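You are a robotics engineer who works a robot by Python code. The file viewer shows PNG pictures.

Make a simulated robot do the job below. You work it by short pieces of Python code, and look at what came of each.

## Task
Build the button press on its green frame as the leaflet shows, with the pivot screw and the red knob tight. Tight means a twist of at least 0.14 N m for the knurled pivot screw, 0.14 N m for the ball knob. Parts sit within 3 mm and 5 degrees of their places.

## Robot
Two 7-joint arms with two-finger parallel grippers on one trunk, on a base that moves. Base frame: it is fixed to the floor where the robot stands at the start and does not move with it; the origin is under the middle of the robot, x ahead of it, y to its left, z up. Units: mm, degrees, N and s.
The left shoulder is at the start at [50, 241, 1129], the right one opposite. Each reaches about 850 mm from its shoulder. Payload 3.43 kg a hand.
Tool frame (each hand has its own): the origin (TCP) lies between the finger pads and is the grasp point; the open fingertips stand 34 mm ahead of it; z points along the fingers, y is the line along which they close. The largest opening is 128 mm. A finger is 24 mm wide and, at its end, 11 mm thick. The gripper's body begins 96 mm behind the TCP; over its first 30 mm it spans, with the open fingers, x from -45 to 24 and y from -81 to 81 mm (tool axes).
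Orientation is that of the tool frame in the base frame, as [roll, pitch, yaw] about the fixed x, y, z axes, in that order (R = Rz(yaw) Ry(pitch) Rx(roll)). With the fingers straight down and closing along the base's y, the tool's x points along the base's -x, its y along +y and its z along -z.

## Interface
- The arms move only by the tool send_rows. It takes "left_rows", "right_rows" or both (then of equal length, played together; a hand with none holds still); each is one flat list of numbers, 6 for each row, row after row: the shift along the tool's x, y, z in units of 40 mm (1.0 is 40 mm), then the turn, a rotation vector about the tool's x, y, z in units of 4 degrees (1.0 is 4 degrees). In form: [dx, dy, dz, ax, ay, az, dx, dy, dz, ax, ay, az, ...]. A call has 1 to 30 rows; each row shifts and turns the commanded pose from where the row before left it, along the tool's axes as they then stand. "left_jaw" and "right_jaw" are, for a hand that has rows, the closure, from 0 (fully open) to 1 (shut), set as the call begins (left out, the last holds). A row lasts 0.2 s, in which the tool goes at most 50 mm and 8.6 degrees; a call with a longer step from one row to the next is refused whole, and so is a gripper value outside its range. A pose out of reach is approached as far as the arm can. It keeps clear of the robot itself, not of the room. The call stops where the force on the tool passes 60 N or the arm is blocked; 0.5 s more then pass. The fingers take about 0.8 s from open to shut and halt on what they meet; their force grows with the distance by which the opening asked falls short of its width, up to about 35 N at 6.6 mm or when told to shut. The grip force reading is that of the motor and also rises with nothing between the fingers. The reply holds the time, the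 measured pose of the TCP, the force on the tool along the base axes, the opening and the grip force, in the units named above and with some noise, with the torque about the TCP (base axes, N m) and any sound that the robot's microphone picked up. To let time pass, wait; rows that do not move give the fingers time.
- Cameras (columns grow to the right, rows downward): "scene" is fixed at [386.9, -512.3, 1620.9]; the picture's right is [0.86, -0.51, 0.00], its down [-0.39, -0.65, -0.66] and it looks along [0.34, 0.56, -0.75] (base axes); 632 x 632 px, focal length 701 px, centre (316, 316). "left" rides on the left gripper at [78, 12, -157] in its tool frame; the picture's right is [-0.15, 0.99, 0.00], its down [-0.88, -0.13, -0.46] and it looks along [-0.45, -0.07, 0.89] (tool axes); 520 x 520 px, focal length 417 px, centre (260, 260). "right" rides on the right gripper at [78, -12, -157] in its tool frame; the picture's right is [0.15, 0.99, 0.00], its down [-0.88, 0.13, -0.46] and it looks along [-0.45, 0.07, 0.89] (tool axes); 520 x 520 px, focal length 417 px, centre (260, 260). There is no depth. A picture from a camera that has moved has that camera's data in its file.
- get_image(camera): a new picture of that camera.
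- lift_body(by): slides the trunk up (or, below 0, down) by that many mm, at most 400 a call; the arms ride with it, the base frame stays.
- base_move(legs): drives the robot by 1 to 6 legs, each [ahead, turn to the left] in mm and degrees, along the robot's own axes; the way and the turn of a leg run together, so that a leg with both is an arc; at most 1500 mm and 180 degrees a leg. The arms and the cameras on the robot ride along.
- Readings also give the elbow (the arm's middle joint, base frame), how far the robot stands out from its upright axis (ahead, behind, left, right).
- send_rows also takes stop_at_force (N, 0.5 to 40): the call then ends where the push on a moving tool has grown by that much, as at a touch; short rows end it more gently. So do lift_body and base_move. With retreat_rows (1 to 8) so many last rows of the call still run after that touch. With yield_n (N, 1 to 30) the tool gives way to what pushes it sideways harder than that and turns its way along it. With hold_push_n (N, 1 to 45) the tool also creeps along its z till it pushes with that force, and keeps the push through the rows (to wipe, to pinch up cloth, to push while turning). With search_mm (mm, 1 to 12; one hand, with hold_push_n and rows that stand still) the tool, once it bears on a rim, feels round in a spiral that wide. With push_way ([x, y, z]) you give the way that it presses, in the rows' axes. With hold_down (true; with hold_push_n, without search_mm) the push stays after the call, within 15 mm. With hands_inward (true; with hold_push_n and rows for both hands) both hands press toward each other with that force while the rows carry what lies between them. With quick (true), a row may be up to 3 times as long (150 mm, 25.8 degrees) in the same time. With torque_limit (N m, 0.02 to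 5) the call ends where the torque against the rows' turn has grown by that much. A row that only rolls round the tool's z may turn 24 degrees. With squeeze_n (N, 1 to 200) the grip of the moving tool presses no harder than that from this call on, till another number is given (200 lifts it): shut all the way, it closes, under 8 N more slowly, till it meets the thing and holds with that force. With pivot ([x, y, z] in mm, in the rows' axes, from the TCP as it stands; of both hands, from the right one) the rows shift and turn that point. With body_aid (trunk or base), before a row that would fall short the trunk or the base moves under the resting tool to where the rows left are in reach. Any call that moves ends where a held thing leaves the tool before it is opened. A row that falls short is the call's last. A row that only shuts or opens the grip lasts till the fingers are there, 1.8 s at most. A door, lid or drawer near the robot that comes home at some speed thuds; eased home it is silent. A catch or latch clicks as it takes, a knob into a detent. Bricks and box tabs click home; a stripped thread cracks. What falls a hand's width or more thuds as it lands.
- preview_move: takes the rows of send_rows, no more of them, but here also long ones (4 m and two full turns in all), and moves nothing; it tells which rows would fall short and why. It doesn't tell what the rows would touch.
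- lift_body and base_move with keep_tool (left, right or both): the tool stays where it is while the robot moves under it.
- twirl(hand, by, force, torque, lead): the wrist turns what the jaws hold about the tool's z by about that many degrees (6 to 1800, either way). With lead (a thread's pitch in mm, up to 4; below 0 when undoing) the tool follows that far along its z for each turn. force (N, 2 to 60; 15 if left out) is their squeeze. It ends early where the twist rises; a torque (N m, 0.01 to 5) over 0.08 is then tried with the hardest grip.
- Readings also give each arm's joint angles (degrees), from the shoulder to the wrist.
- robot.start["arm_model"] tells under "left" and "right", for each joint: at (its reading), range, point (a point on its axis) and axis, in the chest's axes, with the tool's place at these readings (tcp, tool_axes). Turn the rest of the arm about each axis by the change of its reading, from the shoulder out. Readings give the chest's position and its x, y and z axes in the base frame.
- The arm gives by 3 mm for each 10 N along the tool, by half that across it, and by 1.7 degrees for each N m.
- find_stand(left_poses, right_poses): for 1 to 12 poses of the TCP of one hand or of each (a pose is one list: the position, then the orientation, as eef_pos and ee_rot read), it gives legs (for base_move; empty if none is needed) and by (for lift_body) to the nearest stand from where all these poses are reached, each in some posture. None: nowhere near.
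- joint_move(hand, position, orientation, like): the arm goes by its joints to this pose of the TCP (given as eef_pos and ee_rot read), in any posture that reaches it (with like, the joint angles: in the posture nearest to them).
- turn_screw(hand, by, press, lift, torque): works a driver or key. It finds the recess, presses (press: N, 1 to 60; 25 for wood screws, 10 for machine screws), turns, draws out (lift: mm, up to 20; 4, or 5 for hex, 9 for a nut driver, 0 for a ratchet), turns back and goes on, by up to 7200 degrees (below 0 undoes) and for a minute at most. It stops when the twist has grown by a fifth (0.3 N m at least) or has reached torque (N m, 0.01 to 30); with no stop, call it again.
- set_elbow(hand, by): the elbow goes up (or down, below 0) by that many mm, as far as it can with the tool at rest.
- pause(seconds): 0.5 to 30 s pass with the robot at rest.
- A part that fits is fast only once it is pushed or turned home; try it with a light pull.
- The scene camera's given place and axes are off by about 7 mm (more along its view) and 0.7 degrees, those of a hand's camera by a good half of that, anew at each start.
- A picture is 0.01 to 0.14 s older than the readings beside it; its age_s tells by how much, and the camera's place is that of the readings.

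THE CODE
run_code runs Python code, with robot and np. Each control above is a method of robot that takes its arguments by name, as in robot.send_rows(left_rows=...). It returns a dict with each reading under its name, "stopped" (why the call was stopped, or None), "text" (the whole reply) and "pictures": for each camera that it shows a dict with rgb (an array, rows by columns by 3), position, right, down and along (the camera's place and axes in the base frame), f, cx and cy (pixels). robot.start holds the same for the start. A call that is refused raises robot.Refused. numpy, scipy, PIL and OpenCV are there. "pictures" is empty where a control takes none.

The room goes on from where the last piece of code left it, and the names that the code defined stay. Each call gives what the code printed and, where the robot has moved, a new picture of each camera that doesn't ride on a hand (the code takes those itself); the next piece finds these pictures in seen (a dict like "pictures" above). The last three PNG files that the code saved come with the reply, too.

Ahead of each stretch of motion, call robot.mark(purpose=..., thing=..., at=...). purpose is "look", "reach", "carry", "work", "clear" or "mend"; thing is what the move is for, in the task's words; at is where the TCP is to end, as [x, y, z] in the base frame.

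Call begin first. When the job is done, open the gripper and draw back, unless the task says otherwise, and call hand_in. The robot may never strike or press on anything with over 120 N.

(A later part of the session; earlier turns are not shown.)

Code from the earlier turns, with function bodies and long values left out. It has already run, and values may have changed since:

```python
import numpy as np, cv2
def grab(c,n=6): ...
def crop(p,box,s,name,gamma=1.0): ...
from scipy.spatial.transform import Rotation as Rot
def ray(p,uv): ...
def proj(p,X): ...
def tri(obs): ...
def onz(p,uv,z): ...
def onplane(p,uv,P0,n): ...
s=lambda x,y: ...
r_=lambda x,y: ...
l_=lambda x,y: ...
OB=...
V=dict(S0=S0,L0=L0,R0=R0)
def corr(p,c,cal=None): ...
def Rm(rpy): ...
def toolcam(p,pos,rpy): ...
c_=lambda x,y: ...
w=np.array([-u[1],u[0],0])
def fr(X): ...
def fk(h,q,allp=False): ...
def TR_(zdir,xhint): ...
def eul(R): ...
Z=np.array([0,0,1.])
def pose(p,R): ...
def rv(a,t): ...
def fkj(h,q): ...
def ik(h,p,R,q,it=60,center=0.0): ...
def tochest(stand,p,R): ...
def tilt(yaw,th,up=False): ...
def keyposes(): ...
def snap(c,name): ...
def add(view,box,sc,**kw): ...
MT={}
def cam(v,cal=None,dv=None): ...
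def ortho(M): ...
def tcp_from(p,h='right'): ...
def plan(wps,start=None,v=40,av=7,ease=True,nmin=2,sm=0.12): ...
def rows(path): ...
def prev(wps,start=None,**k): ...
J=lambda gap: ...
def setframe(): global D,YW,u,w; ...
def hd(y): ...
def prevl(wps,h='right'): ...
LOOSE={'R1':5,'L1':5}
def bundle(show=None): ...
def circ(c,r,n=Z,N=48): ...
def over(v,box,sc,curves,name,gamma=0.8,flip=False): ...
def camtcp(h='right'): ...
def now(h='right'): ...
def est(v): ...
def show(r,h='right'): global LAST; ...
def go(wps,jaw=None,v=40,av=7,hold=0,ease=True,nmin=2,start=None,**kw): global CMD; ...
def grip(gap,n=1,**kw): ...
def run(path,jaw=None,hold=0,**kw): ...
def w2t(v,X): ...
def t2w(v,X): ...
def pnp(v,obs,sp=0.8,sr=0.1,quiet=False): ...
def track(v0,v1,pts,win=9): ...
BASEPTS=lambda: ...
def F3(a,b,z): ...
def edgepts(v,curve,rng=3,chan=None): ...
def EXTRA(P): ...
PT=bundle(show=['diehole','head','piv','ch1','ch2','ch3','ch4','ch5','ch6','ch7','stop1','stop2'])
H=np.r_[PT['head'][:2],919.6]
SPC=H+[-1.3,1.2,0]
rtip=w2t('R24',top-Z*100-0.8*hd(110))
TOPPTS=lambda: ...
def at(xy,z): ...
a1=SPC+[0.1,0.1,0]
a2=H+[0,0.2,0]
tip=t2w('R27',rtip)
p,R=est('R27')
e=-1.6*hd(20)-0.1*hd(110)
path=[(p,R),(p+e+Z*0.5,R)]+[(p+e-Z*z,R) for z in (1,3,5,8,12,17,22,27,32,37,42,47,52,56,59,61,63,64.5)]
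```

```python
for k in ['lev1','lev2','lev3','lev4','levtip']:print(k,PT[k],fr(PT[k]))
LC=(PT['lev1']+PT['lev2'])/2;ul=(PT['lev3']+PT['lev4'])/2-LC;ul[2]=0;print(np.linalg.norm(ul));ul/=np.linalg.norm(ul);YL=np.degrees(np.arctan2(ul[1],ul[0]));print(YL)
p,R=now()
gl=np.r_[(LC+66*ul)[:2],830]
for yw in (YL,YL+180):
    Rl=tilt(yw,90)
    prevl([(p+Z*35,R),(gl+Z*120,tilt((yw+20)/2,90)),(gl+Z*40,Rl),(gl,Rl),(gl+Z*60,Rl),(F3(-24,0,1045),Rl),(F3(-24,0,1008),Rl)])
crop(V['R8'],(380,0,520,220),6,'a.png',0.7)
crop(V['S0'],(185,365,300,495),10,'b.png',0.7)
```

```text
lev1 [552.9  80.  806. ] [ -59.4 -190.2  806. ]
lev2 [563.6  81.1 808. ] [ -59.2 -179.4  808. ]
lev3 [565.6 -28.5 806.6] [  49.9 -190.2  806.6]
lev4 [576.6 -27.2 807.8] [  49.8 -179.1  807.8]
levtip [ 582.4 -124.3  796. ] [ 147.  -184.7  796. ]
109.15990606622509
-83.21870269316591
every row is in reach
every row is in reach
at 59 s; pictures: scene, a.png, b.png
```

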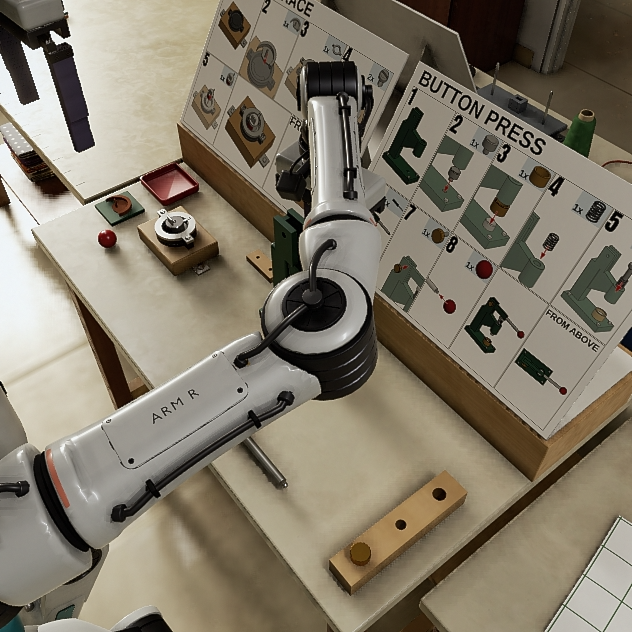

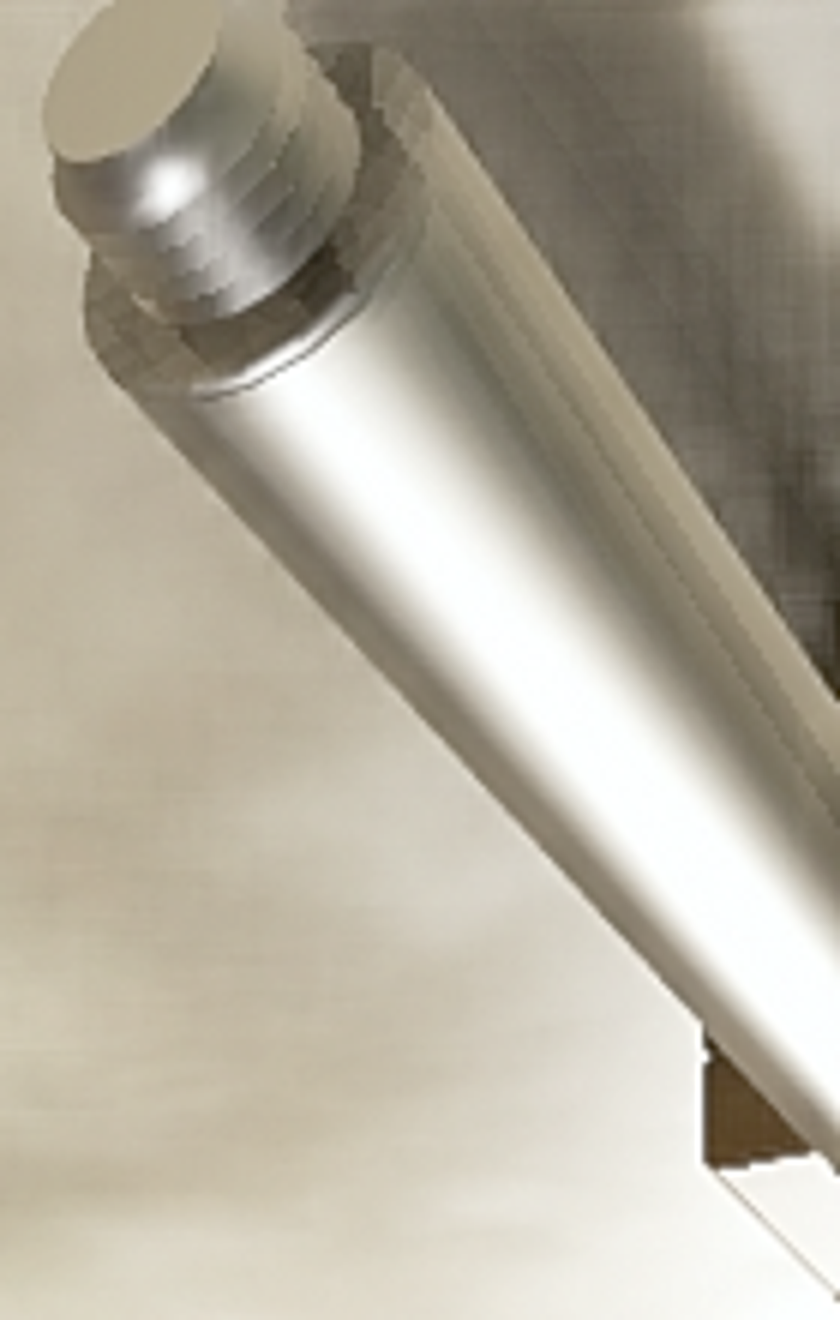

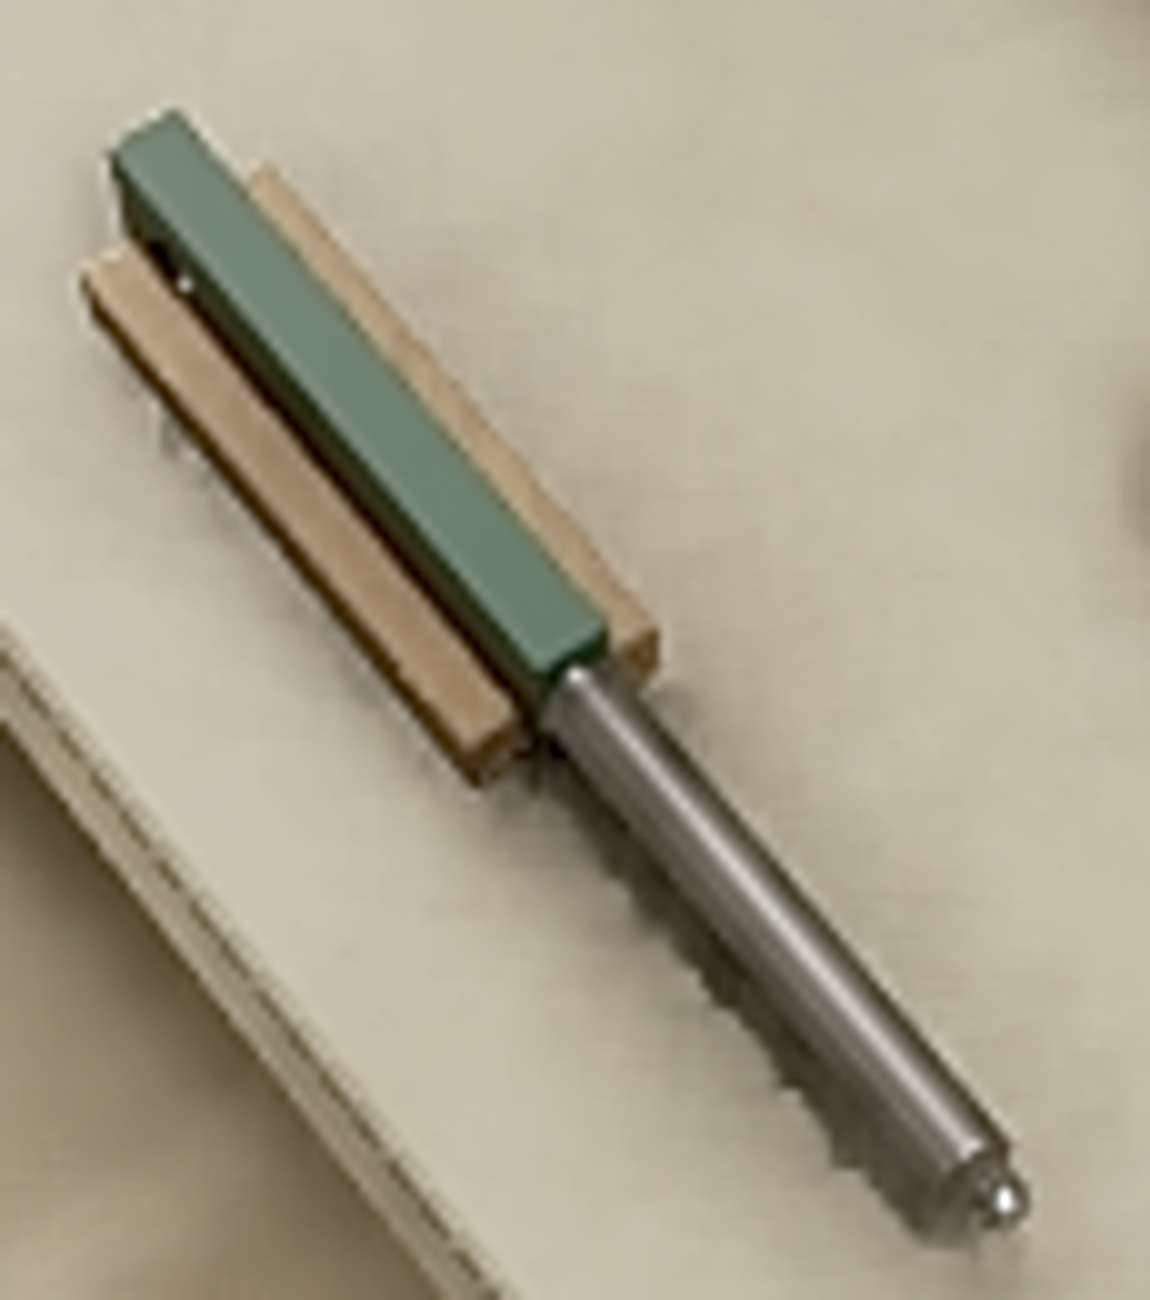

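```python
p,R=now()
Rl=tilt(YL,90)
gl=np.r_[(LC+72*ul)[:2],796+34]
robot.mark(purpose='clear',thing='ram',at=(p+Z*35).tolist())
r=robot.send_rows(right_rows=[0.]*12,right_jaw=J(42));show(r)
robot.mark(purpose='reach',thing='lever',at=gl.tolist())
path=plan([(p+Z*26,R)],v=13,ease=False,start=(p,R))
path+=plan([(p+Z*36-50*w,tilt(0,90)),(gl+Z*95+25*w,tilt(YL+14,90)),(gl+Z*42,Rl)],start=path[-1],v=36,av=7.5)[1:]
run(path,hold=1)
snap('right','R29');snap('scene','S29')
over('R29',(0,0,520,380),3,[PT[k] for k in ['lev1','lev2','lev3','lev4','levtip','cFRt','boltFR','cFLt','boltFL']],'a.png')
```

```text
t 60.3 stop None | cam [748.   43.2 980.8] [-179.9    0.2 -159.9] | read [747.8  42.7 979.5] [-179.9    0.2 -159.9] 
  F [-1.2  0.   1. ] T [-0.01, 0.04, -0.03] gap 41.7 grip 0.0 q [100.1  13.6 -90.6  62.5  97.7 -96.   40.1] elbow [ 580.1 -207.1 1183.8] chest [ 182.3   17.4 1128.3]
  > right joints allow a turn about the tool's z of: [130.0, -210.0]
17 rows, aim [566.7   9.  872. ] [180.    0.   96.8]
t 64.4 stop None | cam [566.5   9.5 870.2] [179.9   0.   96.4] | read [566.2   9.6 871.6] [-180.     0.1   96.4] 
  F [ 0.   0.  -0.1] T [-0.03, 0.01, 0.01] gap 41.7 grip 0.1 q [ 123.9   16.1 -131.3  114.4  112.9  -52.2  172.6] elbow [ 542.3 -231.2 1284.3] chest [ 182.2   17.5 1128.9]
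  > right joints allow a turn about the tool's z of: [10.0, -350.0]
at 64 s; pictures: scene, a.png
```

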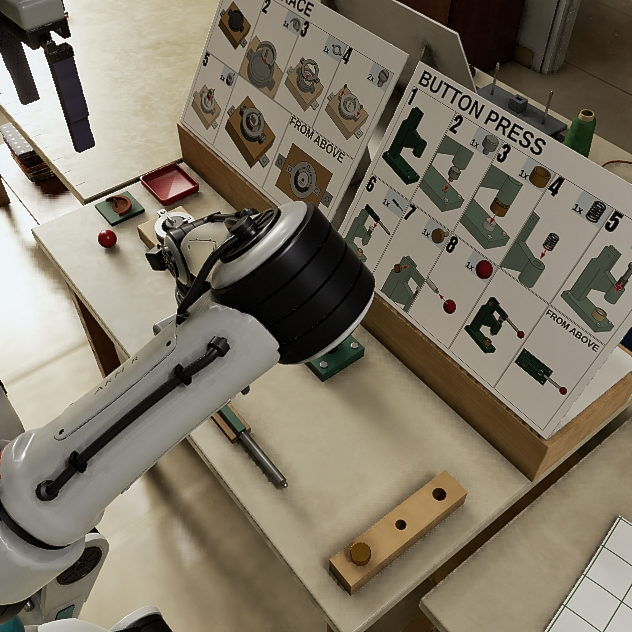

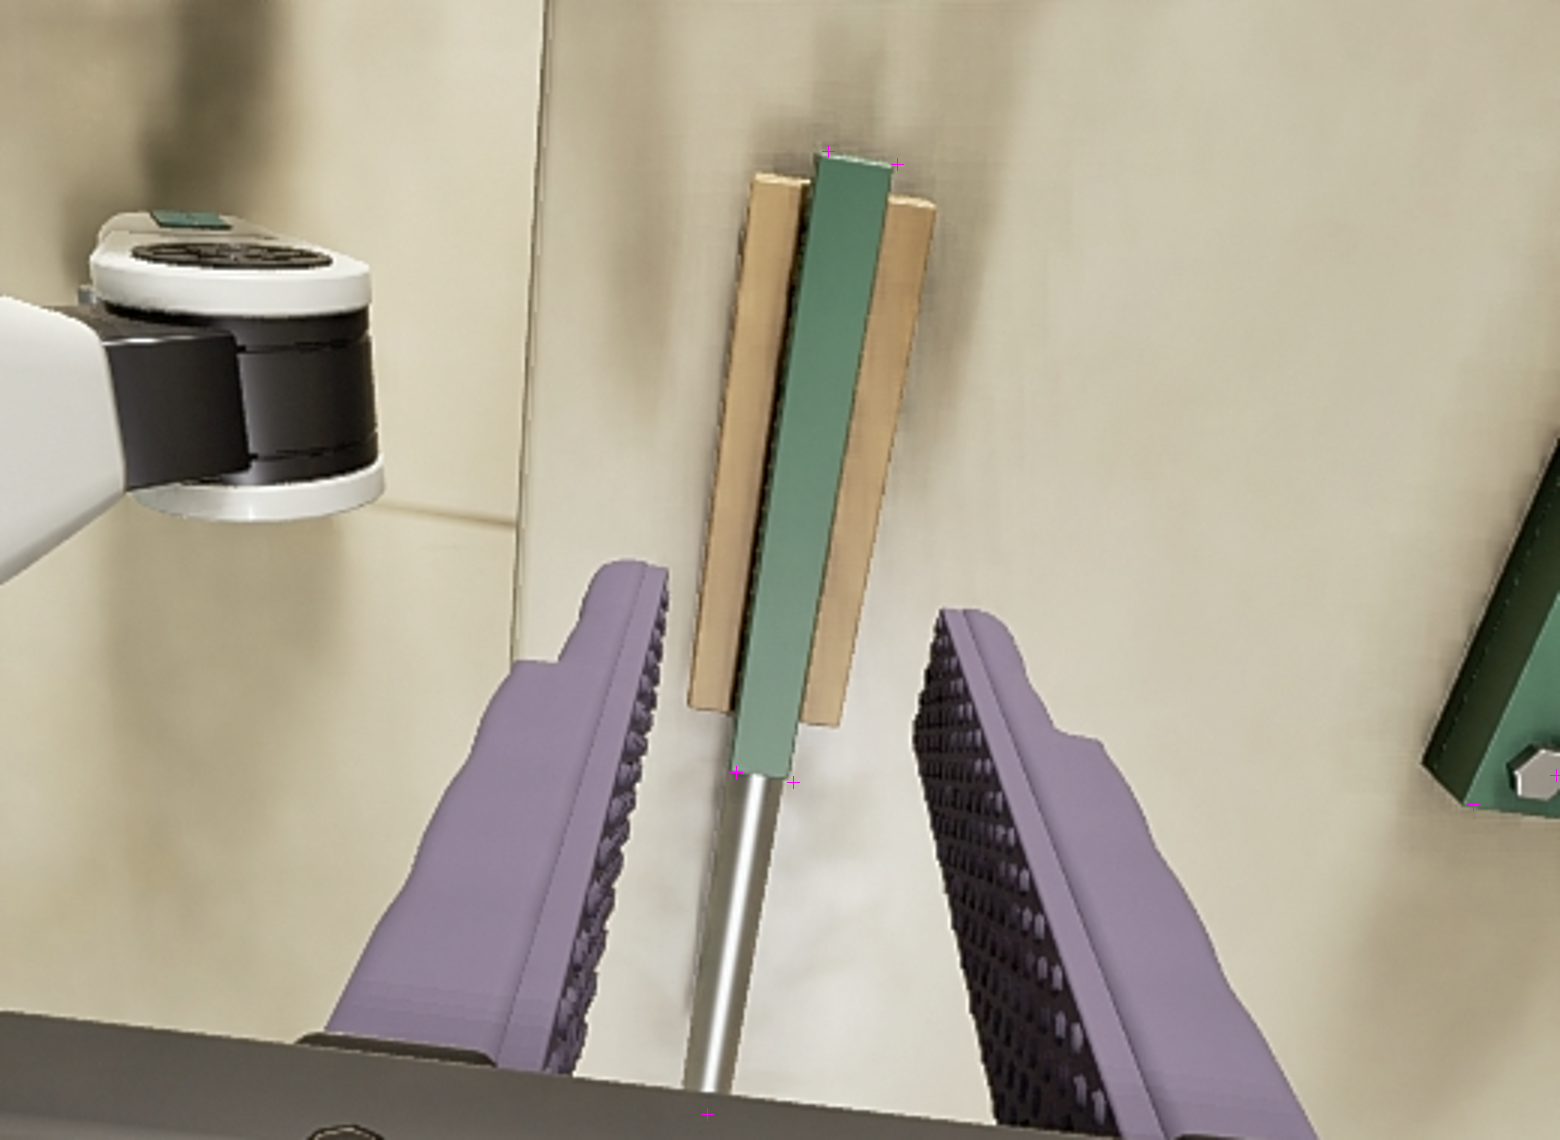

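```python
add('R29',(0,0),3,lev1=(819,155),lev2=(892,166),lev3=(731,770),lev4=(789,778),cFRt=(1465,805),cFRb=(1422,763),rail1=(753,176),rail2=(688,706),rail3=(838,727),rail4=(936,205))
add('S0',(185,365),10,rail1=(80,270),rail2=(462,750),rail3=(660,628),rail4=(268,162))
add('R1',(0,30),5,rail1=(1490,428),rail2=(1106,337),rail3=(1084,462),rail4=(1461,550))
LOOSE['R29']=4
EX2=EXTRA
def EXTRA(P): return EX2(P)+[(P['lev1'][2]-P[k][2])/.3 for k in ['lev2','lev3','lev4']]+[(P['rail1'][2]-P[k][2])/.3 for k in ['rail2','rail3','rail4']]
PT=bundle(show=['diehole','head','piv','lev1','lev2','lev3','lev4','rail1','rail2','rail3','rail4','levtip']);setframe()
LC=(PT['lev1']+PT['lev2'])/2;ul=(PT['lev3']+PT['lev4'])/2-LC;ul[2]=0;print(np.linalg.norm(ul));ul/=np.linalg.norm(ul);YL=np.degrees(np.arctan2(ul[1],ul[0]));print(YL)
p,R=est('R29');print(p,eul(R))
Rl=tilt(YL,90);gl=np.r_[(LC+72*ul)[:2],830];print(gl)
prevl([(gl,Rl),(gl+Z*60,Rl),(F3(-18,0,1045),Rl),(F3(-18,0,1008),Rl)])
```

```text
scene [0.06, 0.02, 10.69, 0.13, 0.53, 0.33]
left [-0.82, -1.86, 0.2, -0.03, -0.33, -0.01]
right [-2.58, 2.13, 5.1, -0.28, 0.18, -0.21]
sd right [0.3, 0.56, 0.68, 0.07, 0.07, 0.06] tip [-0.3  0.4 -1.3] cost 129.9 673 known [array([ 1.3, -0. ]), array([-0.2, -1.1])]
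R21 [-0.17, 0.34, -0.04, -0.1, -0.04, -0.0]
R22 [-0.24, 0.07, 0.02, 0.04, -0.01, 0.0]
R24 [0.39, 0.51, 0.05, 0.0, 0.01, 0.07]
R29 [0.6, 0.26, -0.61, -0.02, 0.08, -0.04]
diehole [748.4  43.  799.5] sd [0.5 0.4 0.6] e [0.3 0.3 0.2 0.1 0.3]
lev1 [552.3  79.5 807. ] sd [0.5 0.4 0.8] e [0.6 0.8 0.3 0.3 1.5 0.1]
lev2 [563.7  81.  807.2] sd [0.5 0.4 0.8] e [0.3 0.3 1.  0.5 0.3 0.1]
lev3 [565.3 -28.5 806.8] sd [0.5 0.4 0.8] e [0.5 0.3 0.2 0.2]
lev4 [576.7 -27.1 806.9] sd [0.5 0.4 0.8] e [0.5 0.4 0.3 0.1]
levtip [ 582.1 -124.6  796.2] sd [0.5 0.6 0.7] e [1.3 0.1 1.4 0.2]
head [748.4  43.  918.9] sd [0.6 0.4 0.8] e [0.3 0.5 0. ]
piv [723.1 117.1 972.3] sd [0.5 0.5 0.8] e [0.1 0.1 0.1 0.1]
rail1 [543.1  73.4 790.9] sd [0.5 0.4 0.8] e [0.1 0.4 0.5]
rail2 [554.8 -24.4 790.9] sd [0.5 0.5 0.8] e [0.  0.6 0.5]
rail3 [585.7 -21.  790.9] sd [0.5 0.4 0.8] e [0.  0.2 0.1]
rail4 [574.1  77.2 790.9] sd [0.5 0.4 0.8] e [0.  0.1 0.1]
108.85017604134988
-83.14215517707352
[567.3   9.7 870.9] [179.9   0.   96.5]
[566.6   8.8 830. ]
every row is in reach
at 64 s; pictures: scene
```

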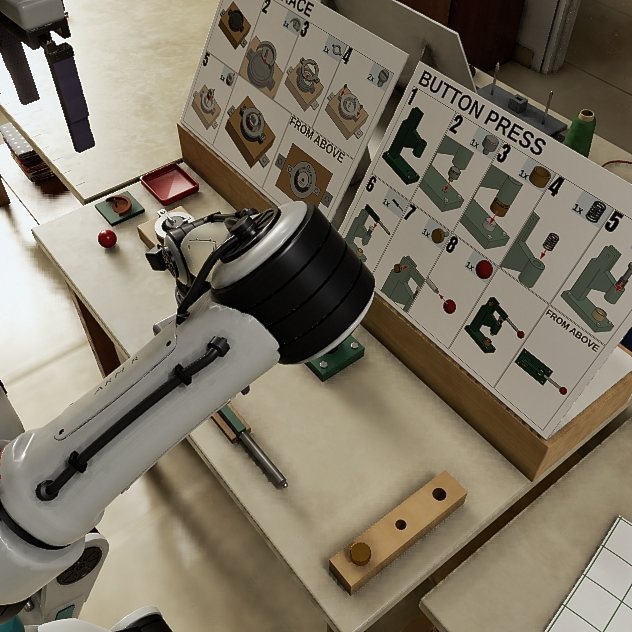

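```python
gl[2]=828
go([(gl,Rl)],v=14,start=(p,R),hold=1)
snap('right','R30');pnp('R30',track('R29','R30',[PT[k] for k in ['lev1','lev2','rail1','rail4','lev3','lev4','rail2','rail3']]))
print(w2t('R30',np.array([PT[k] for k in ['lev1','lev2','lev3','lev4']])))
over('R30',(120,0,460,380),3.5,[PT[k] for k in ['lev1','lev2','lev3','lev4','rail1','rail2','rail3','rail4']],'a.png')
```

```text
aim [566.6   8.8 828. ] [180.    0.   96.9]
t 65.6 stop None | cam [566.6   8.2 828. ] [-179.9    0.1   97. ] | read [565.8  10.  829. ] [-180.     0.1   97.1] 
  F [0.4 0.1 0. ] T [0.02, 0.03, -0.01] gap 41.7 grip 0.1 q [ 122.6    9.9 -138.8  113.3  112.5  -42.6  172.8] elbow [ 546.3 -202.3 1280.1] chest [ 181.3   17.2 1127.2]
  > right joints allow a turn about the tool's z of: [0.0, -350.0]
R30 dv [0.31, -0.69, -0.26, 0.03, 0.02, -0.02] res [0.1 0.  0.  0.1 0.3 0.2 0.2 0.2] tcp [566.7   9.1 827.9] [-179.9    0.1   97. ]
[[ 71.6  -5.6  20.9]
 [ 71.7   5.8  20.6]
 [-37.2  -5.9  21.1]
 [-37.2   5.5  21. ]]
at 66 s; pictures: scene, a.png
```

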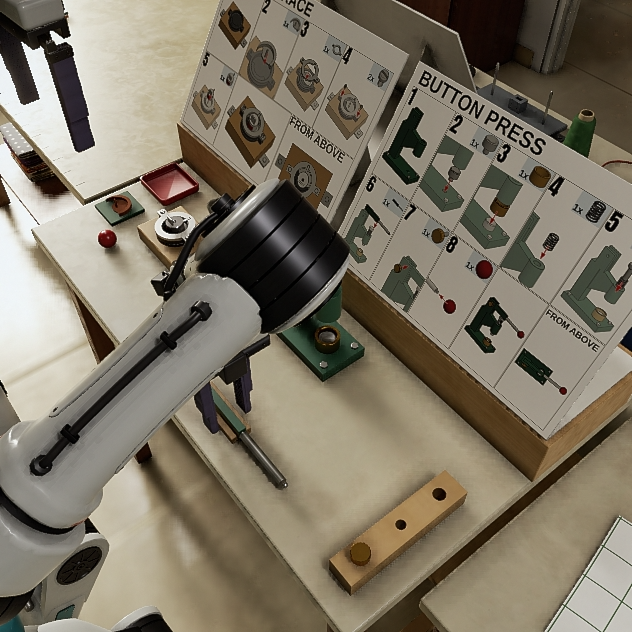

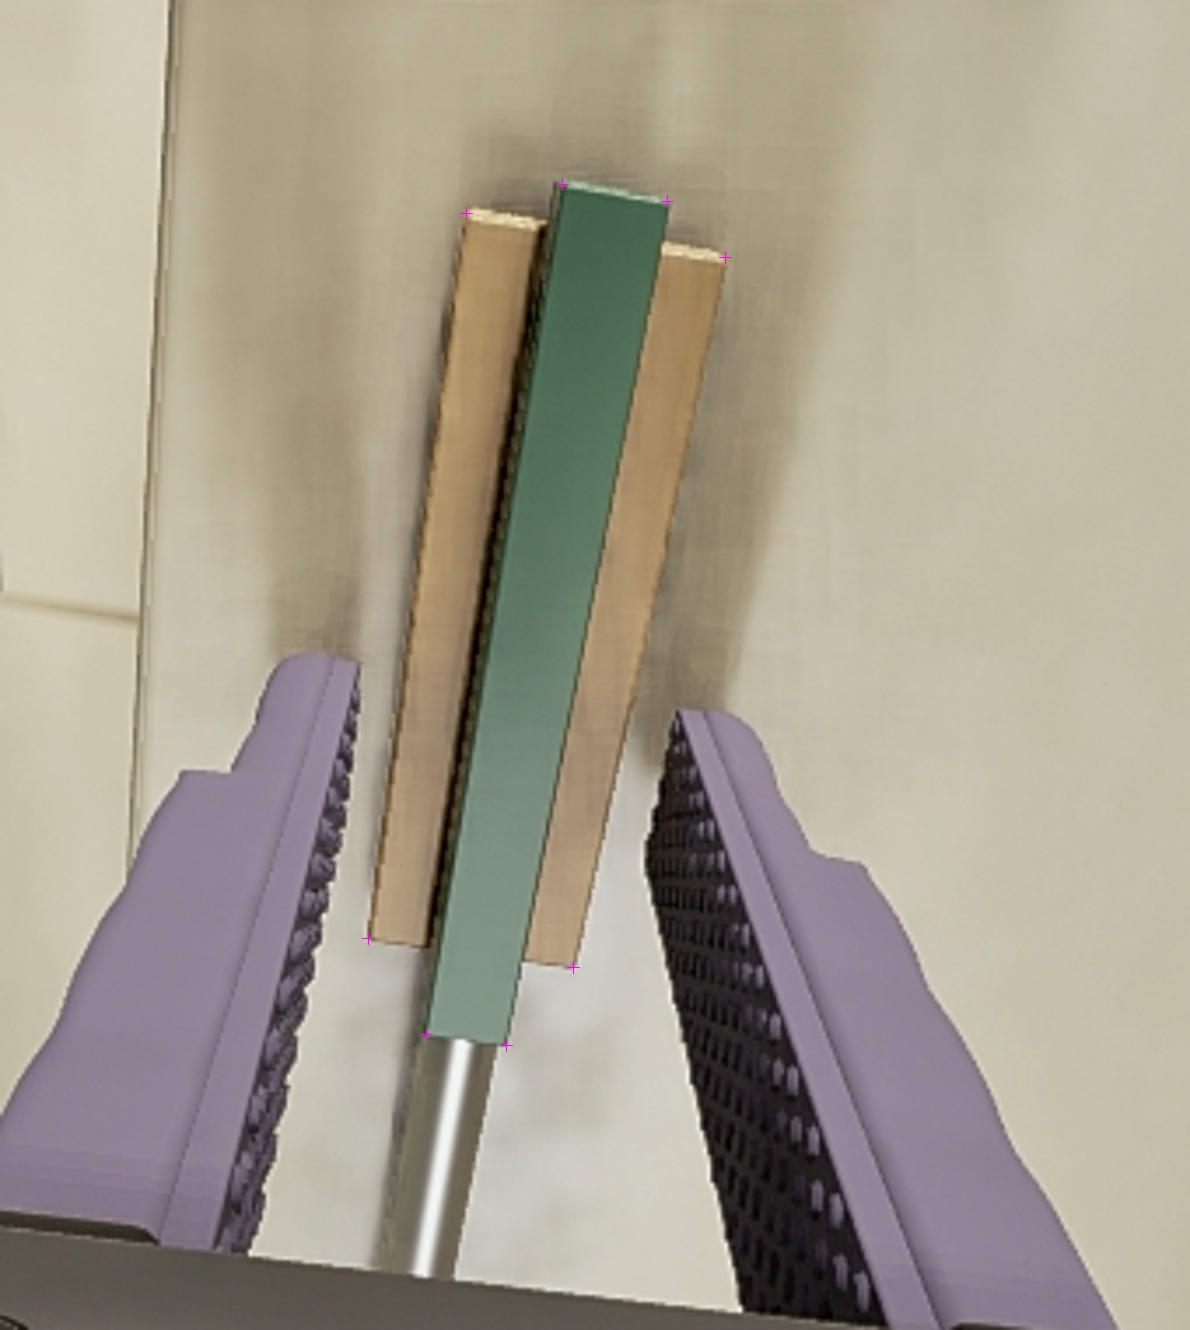

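```python
grip(0,n=3)
snap('right','R31');p,R=pnp('R31',track('R30','R31',[PT[k] for k in ['rail1','rail4']],win=7))
FC=(PT['ch3']+PT['ch6']+PT['ch2']+PT['ch5'])/4;print('fork front centre',FC,fr(FC),fr((PT['ch1']+PT['ch4'])/2))
YF=6.95;uf=hd(YF-90);wf=hd(YF)
def FF(a,b,z): return np.r_[(FC+(a+59)*uf+b*wf)[:2],z]
def ff(X): return np.array([(X-FC)@uf-59,(X-FC)@wf,X[2]])
for k in ['head','piv','ch1','ch2','ch3','ch4','ch5','ch6','ch7','stop2']:print(k,ff(PT[k]))
Rf=tilt(YF-90,90)
tgt=FF(-88.5+71.7,0,1041)
robot.mark(purpose='carry',thing='lever',at=FF(-19,0,1004).tolist())
path=plan([(p+Z*22,R)],v=11,ease=False,start=(p,R))
path+=plan([(FF(-8,-150,930),Rf),(FF(-14,-70,1035),Rf),(tgt+Z*8-12*wf,Rf),(tgt,Rf)],start=path[-1],v=34)[1:]
run(path,hold=1)
snap('right','R32');snap('scene','S32')
over('R32',(150,0,450,300),5,[PT[k] for k in ['piv','ch1','ch2','ch3','ch4','ch5','ch6','ch7','stop2','boltFL','cFLt']],'a.png',gamma=0.7)
```

```text
t 66.7 stop None | cam [566.3   7.8 828.1] [-180.     0.1   96.9] | read [565.5   9.5 829. ] [179.9   0.1  97.1] 
  F [0.1 0.7 0.3] T [0.0, 0.0, 0.0] gap 11.7 grip 34.8 q [ 122.6    9.9 -138.9  113.5  112.4  -42.6  172.9] elbow [ 546.3 -202.3 1280.1] chest [ 181.4   17.2 1127.1]
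  > right joints allow a turn about the tool's z of: [0.0, -350.0]
R31 dv [0.35, -0.67, -0.25, 0.03, 0.02, 0.01] res [0.] tcp [566.5   8.7 828. ] [-180.     0.    96.9]
fork front centre [740.8 101.7 987.8] [-59.2  -0.7 987.8] [-100.1   -0.8  987.7]
head [  0.1   0.4 918.9]
piv [-76.4 -15.7 972.3]
ch1 [-99.9 -15.5 987.7]
ch2 [-58.9 -15.5 987.8]
ch3 [-58.8  -6.8 987.8]
ch4 [-100.    15.7  987.8]
ch5 [-59.4  15.6 987.8]
ch6 [-58.9   6.7 987.8]
ch7 [-99.1   7.  987.7]
stop2 [-91.2   6.1 981.6]
13 rows, aim [ 745.9   59.8 1041. ] [-180.    0.   97.]
t 69.7 stop None | cam [ 745.2   58.2 1040.6] [-179.9    0.    97. ] | read [ 744.5   59.6 1042.3] [-179.9    0.1   97.1] 
  F [-0.5  0.3 -4. ] T [0.07, 0.02, 0.01] gap 11.7 grip 34.7 q [ 120.     4.5 -120.2   53.9  129.8  -88.4  134.4] elbow [ 547.9 -165.2 1274.2] chest [ 181.5   17.1 1126.9]
  > right joints allow a turn about the tool's z of: [40.0, -310.0]
at 70 s; pictures: scene, a.png
```

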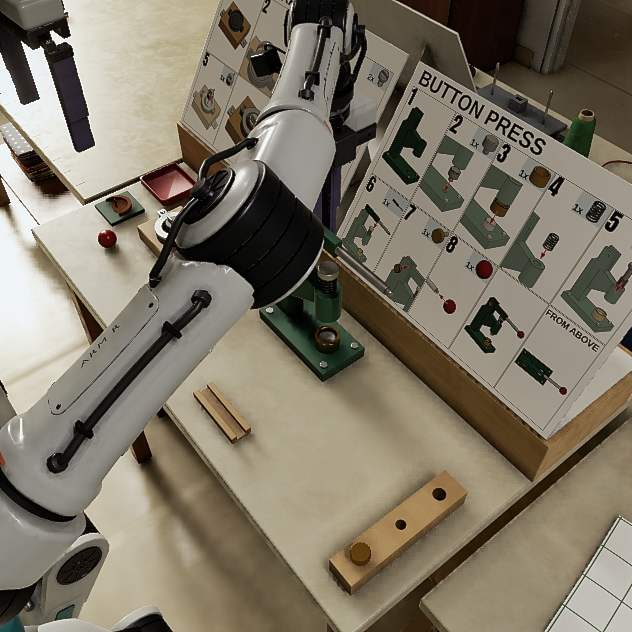

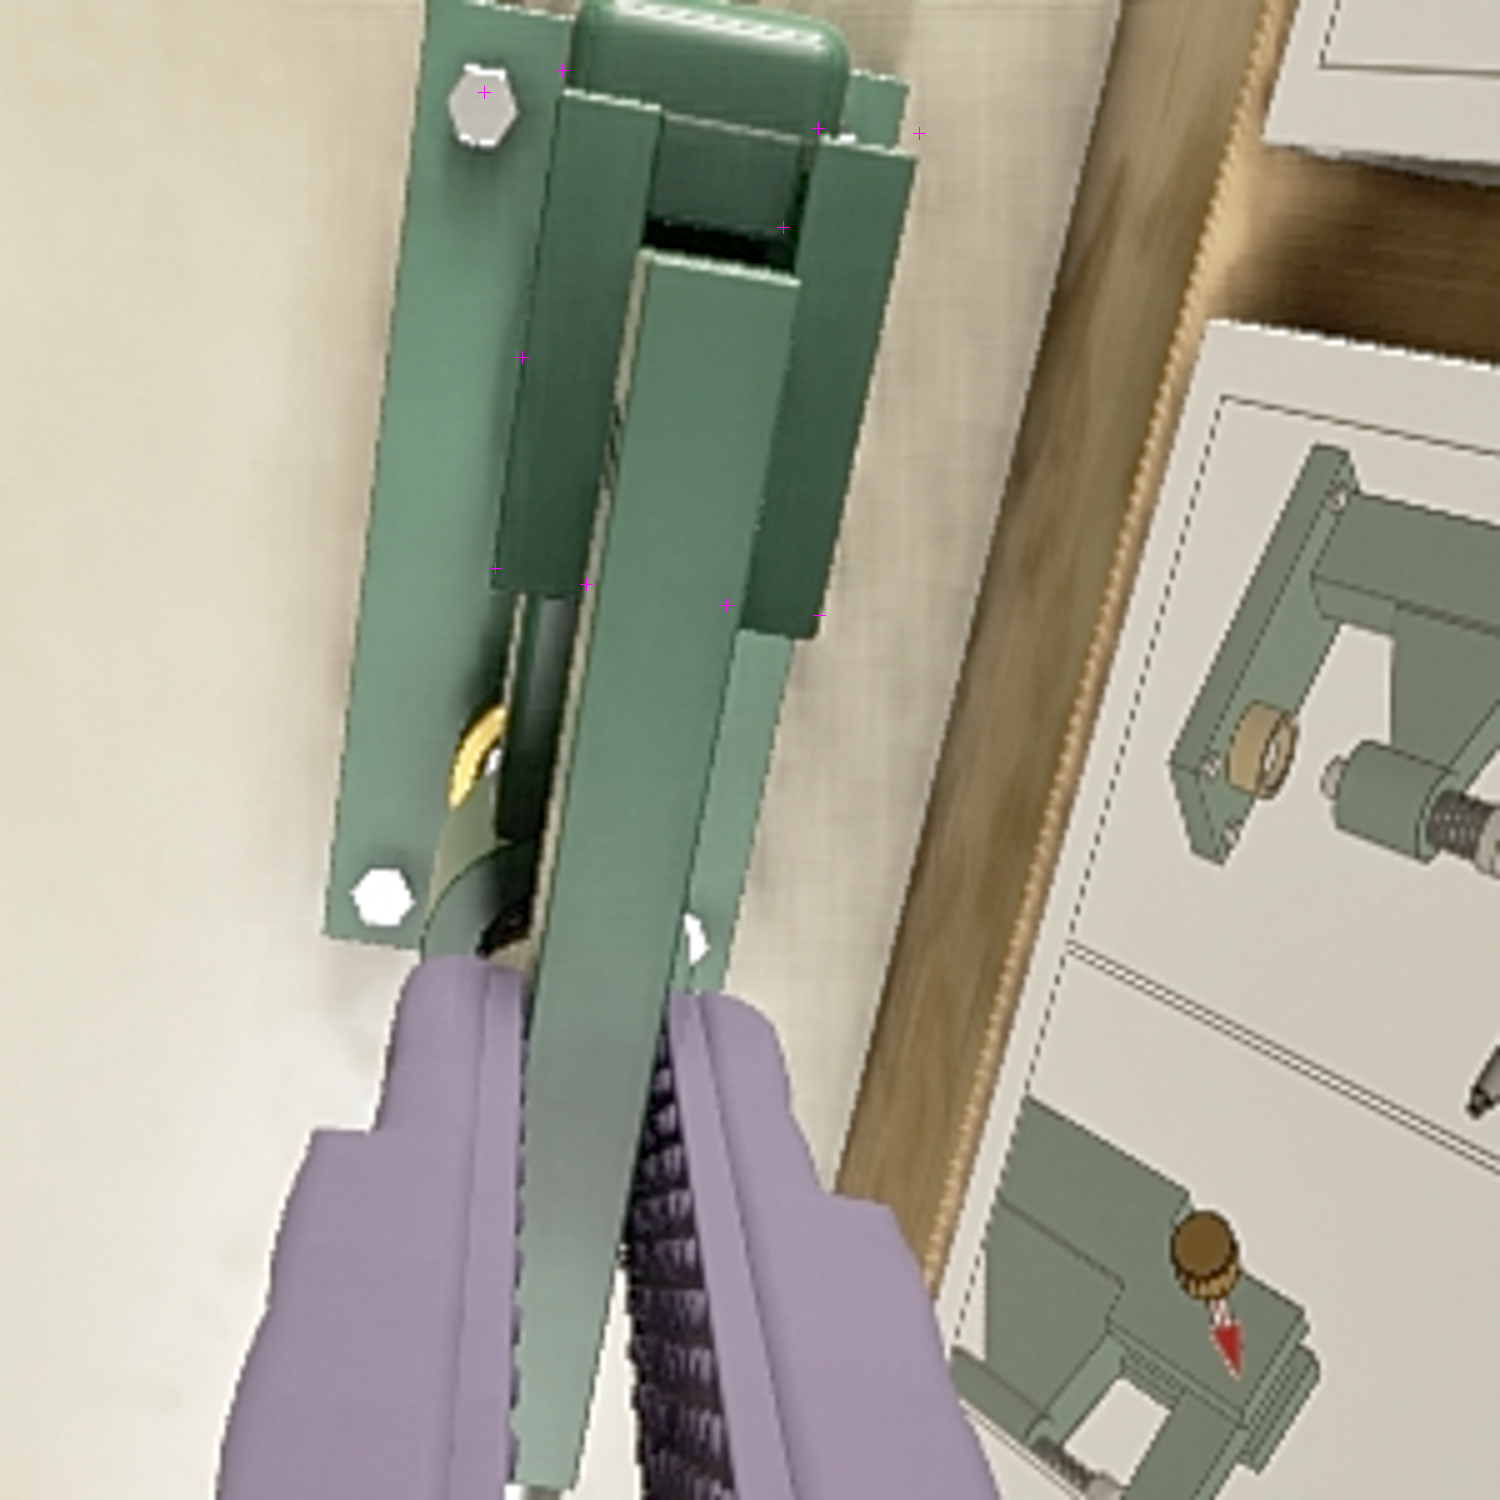

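```python
add('R32',(150,0),5,ch1=(565,91),ch8=(663,105),ch7=(818,138),ch4=(918,155),ch2=(491,586),ch5=(817,639),boltFL=(483,106),boltFR=(383,897),cFRt=(323,934),stop2=(792,240))
add('R24',(150,80),5,ch8=(1288,738))
add('R27',(120,100),4,ch1=(1291,562),ch8=(1259,612),ch7=(1205,690),ch4=(1177,742),ch2=(1031,457),ch3=(1002,511),stop2=(1144,649),piv=(1114,458),boltFL=(1037,188),boltBR=(411,202),cBRt=(355,224),cFLt=(1107,163))
del OB['stop1']
LOOSE['R32']=LOOSE['R27']=4
PT=bundle(show=['diehole','head','piv']);setframe()
FC=(PT['ch3']+PT['ch6']+PT['ch2']+PT['ch5'])/4
for k in ['head','piv','ch1','ch2','ch3','ch8','ch4','ch5','ch6','ch7','stop2']:print(k,ff(PT[k]))
p,R=est('R32');print(p,eul(R),ff(p))
TC=corr(MT['right'],'right')
b32=lambda x,y:np.array([150+x/5,y/5])
LE=[onplane(TC,b32(*uv),[0,0,20.8],Z) for uv in [(648,253),(800,282),(513,1484),(573,1489),(548,920),(688,900)]]
for X in LE: print(X,ff(t2w('R32',X)))
over('R32',(255,10,340,140),12,[PT[k] for k in ['ch1','ch2','ch3','ch8','ch4','ch5','ch6','ch7','stop2']]+[t2w('R32',np.array([[72,-6,20.8],[72,6,20.8],[0,6,20.8],[0,-6,20.8],[72,-6,20.8],[72,-6,45],[0,-6,45]]))],'a.png',gamma=0.6)
```

```text
scene [0.44, 0.1, 10.76, 0.13, 0.51, 0.35]
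left [-0.77, -1.9, 0.13, -0.03, -0.34, -0.01]
right [-2.6, 2.11, 4.96, -0.27, 0.18, -0.21]
sd right [0.28, 0.51, 0.64, 0.07, 0.06, 0.06] tip [-0.3  0.4 -1.2] cost 144.1 727 known [array([ 1.2, -0.2]), array([-0.2, -1.2])]
R24 [0.08, 0.45, 0.13, 0.0, 0.03, 0.08]
R27 [1.0, 0.26, -0.41, -0.06, 0.02, 0.07]
R29 [0.54, 0.37, -0.47, -0.03, 0.07, -0.04]
R32 [0.07, -1.08, 0.11, 0.09, 0.04, -0.07]
diehole [748.4  42.9 799.5] sd [0.5 0.4 0.6] e [0.3 0.3 0.2 0.1 0.3]
head [748.3  42.9 919. ] sd [0.5 0.4 0.8] e [0.3 0.4 0. ]
piv [723.1 116.8 972.3] sd [0.4 0.4 0.7] e [0.1 0.1 0.1 0.1 0.1]
head [ -0.    0.3 919. ]
piv [-76.5 -15.7 972.3]
ch1 [-100.1  -15.2  987.6]
ch2 [-58.9 -15.5 987.8]
ch3 [-58.9  -6.9 987.8]
ch8 [-100.3   -6.6  987.2]
ch4 [-100.1   15.8  987.8]
ch5 [-59.2  15.7 987.9]
ch6 [-59.    6.7 987.9]
ch7 [-99.8   7.  987.4]
stop2 [-92.    7.  980.4]
[ 745.    59.3 1039.9] [-179.9   -0.1   97.1] [ -16.8   -0.9 1039.9]
[72.3 -6.2 20.8] [ -89.1   -7.3 1019.2]
[72.1  5.5 20.8] [ -89.     4.3 1019.2]
[-36.9  -0.6  20.8] [  20.1   -1.4 1019. ]
[-36.6   5.4  20.8] [  19.8    4.6 1019. ]
[20.4 -5.8 20.8] [ -37.2   -6.8 1019.1]
[24.   5.8 20.8] [ -40.8    4.8 1019.1]
at 70 s; pictures: a.png
```

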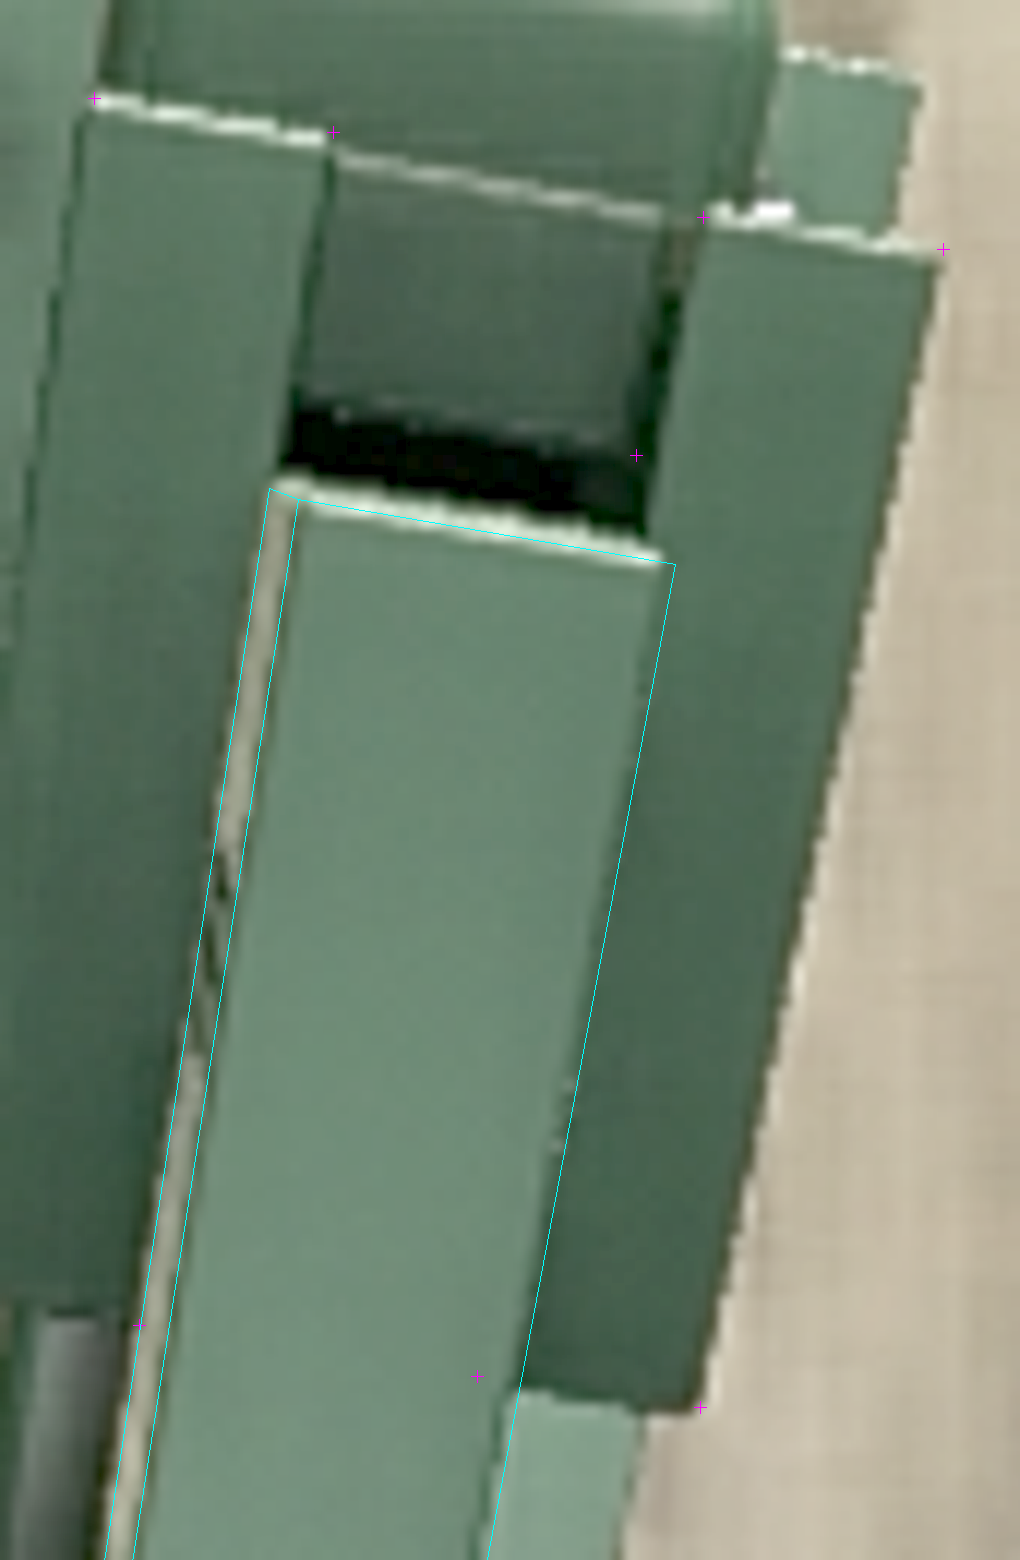

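```python
p,R=est('R32')
Rz=lambda d:Rot.from_euler('z',d,degrees=True).as_matrix()
c=t2w('R32',[58,-0.3,20.8]);R1_=Rz(-0.4)@R;p1=c+1.45*wf+Rz(-0.4)@(p-c)
path=[(p,R)]+[(p1-Z*z,R1_) for z in (2,4,6,8,10,13,17,22,27,31,33.5,35,36.5,38)]
run(path,stop_at_force=4.5)
snap('right','R33');snap('scene','S33')
FPTS=lambda:[PT[k] for k in ['ch1','ch8','ch7','ch4','ch2','ch5','boltFL','boltFR','cFRt']]
pnp('R33',track('R32','R33',FPTS(),win=7));print(ff(est('R33')[0]),ff(t2w('R33',[72.3,-0.3,20.8])))
over('R33',(200,0,400,260),6,FPTS()+[PT['stop2']],'a.png',gamma=0.7)
```

```text
14 rows, aim [ 746.1   59.5 1001.9] [-179.9   -0.1   96.7]
t 71.6 stop stopped in row 7 (right hand): the force on the tool changed by as much as was asked; the commanded pose now lies on the row's line, as far along as the tool got | cam [ 749.3   59.5 1031.4] [-179.8   -0.1   96.5] | read [ 748.1   60.5 1033.3] [-179.7    0.    96.6] 
  F [ 0.1  0.1 -3.6] T [0.03, 0.02, 0.01] gap 11.7 grip 35.2 q [ 119.     4.6 -120.1   54.1  129.1  -87.6  135. ] elbow [ 545.3 -165.6 1270.4] chest [ 181.4   17.1 1126.8]
  > right joints allow a turn about the tool's z of: [40.0, -310.0]
  > stopped in row 7 (right hand): the force on the tool changed by as much as was asked; the commanded pose now lies on the row's line, as far along as the tool got
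R33 dv [-2.03, -1.35, -0.06, 0.03, -0.0, -0.03] res [0.2 0.1 0.1 0.3 0.  0.1 0.2] tcp [ 747.    60.3 1030.8] [-179.8   -0.1   96.6]
[ -17.5    1.1 1030.8] [ -89.8    1.3 1010.1]
at 72 s; pictures: scene, a.png
```

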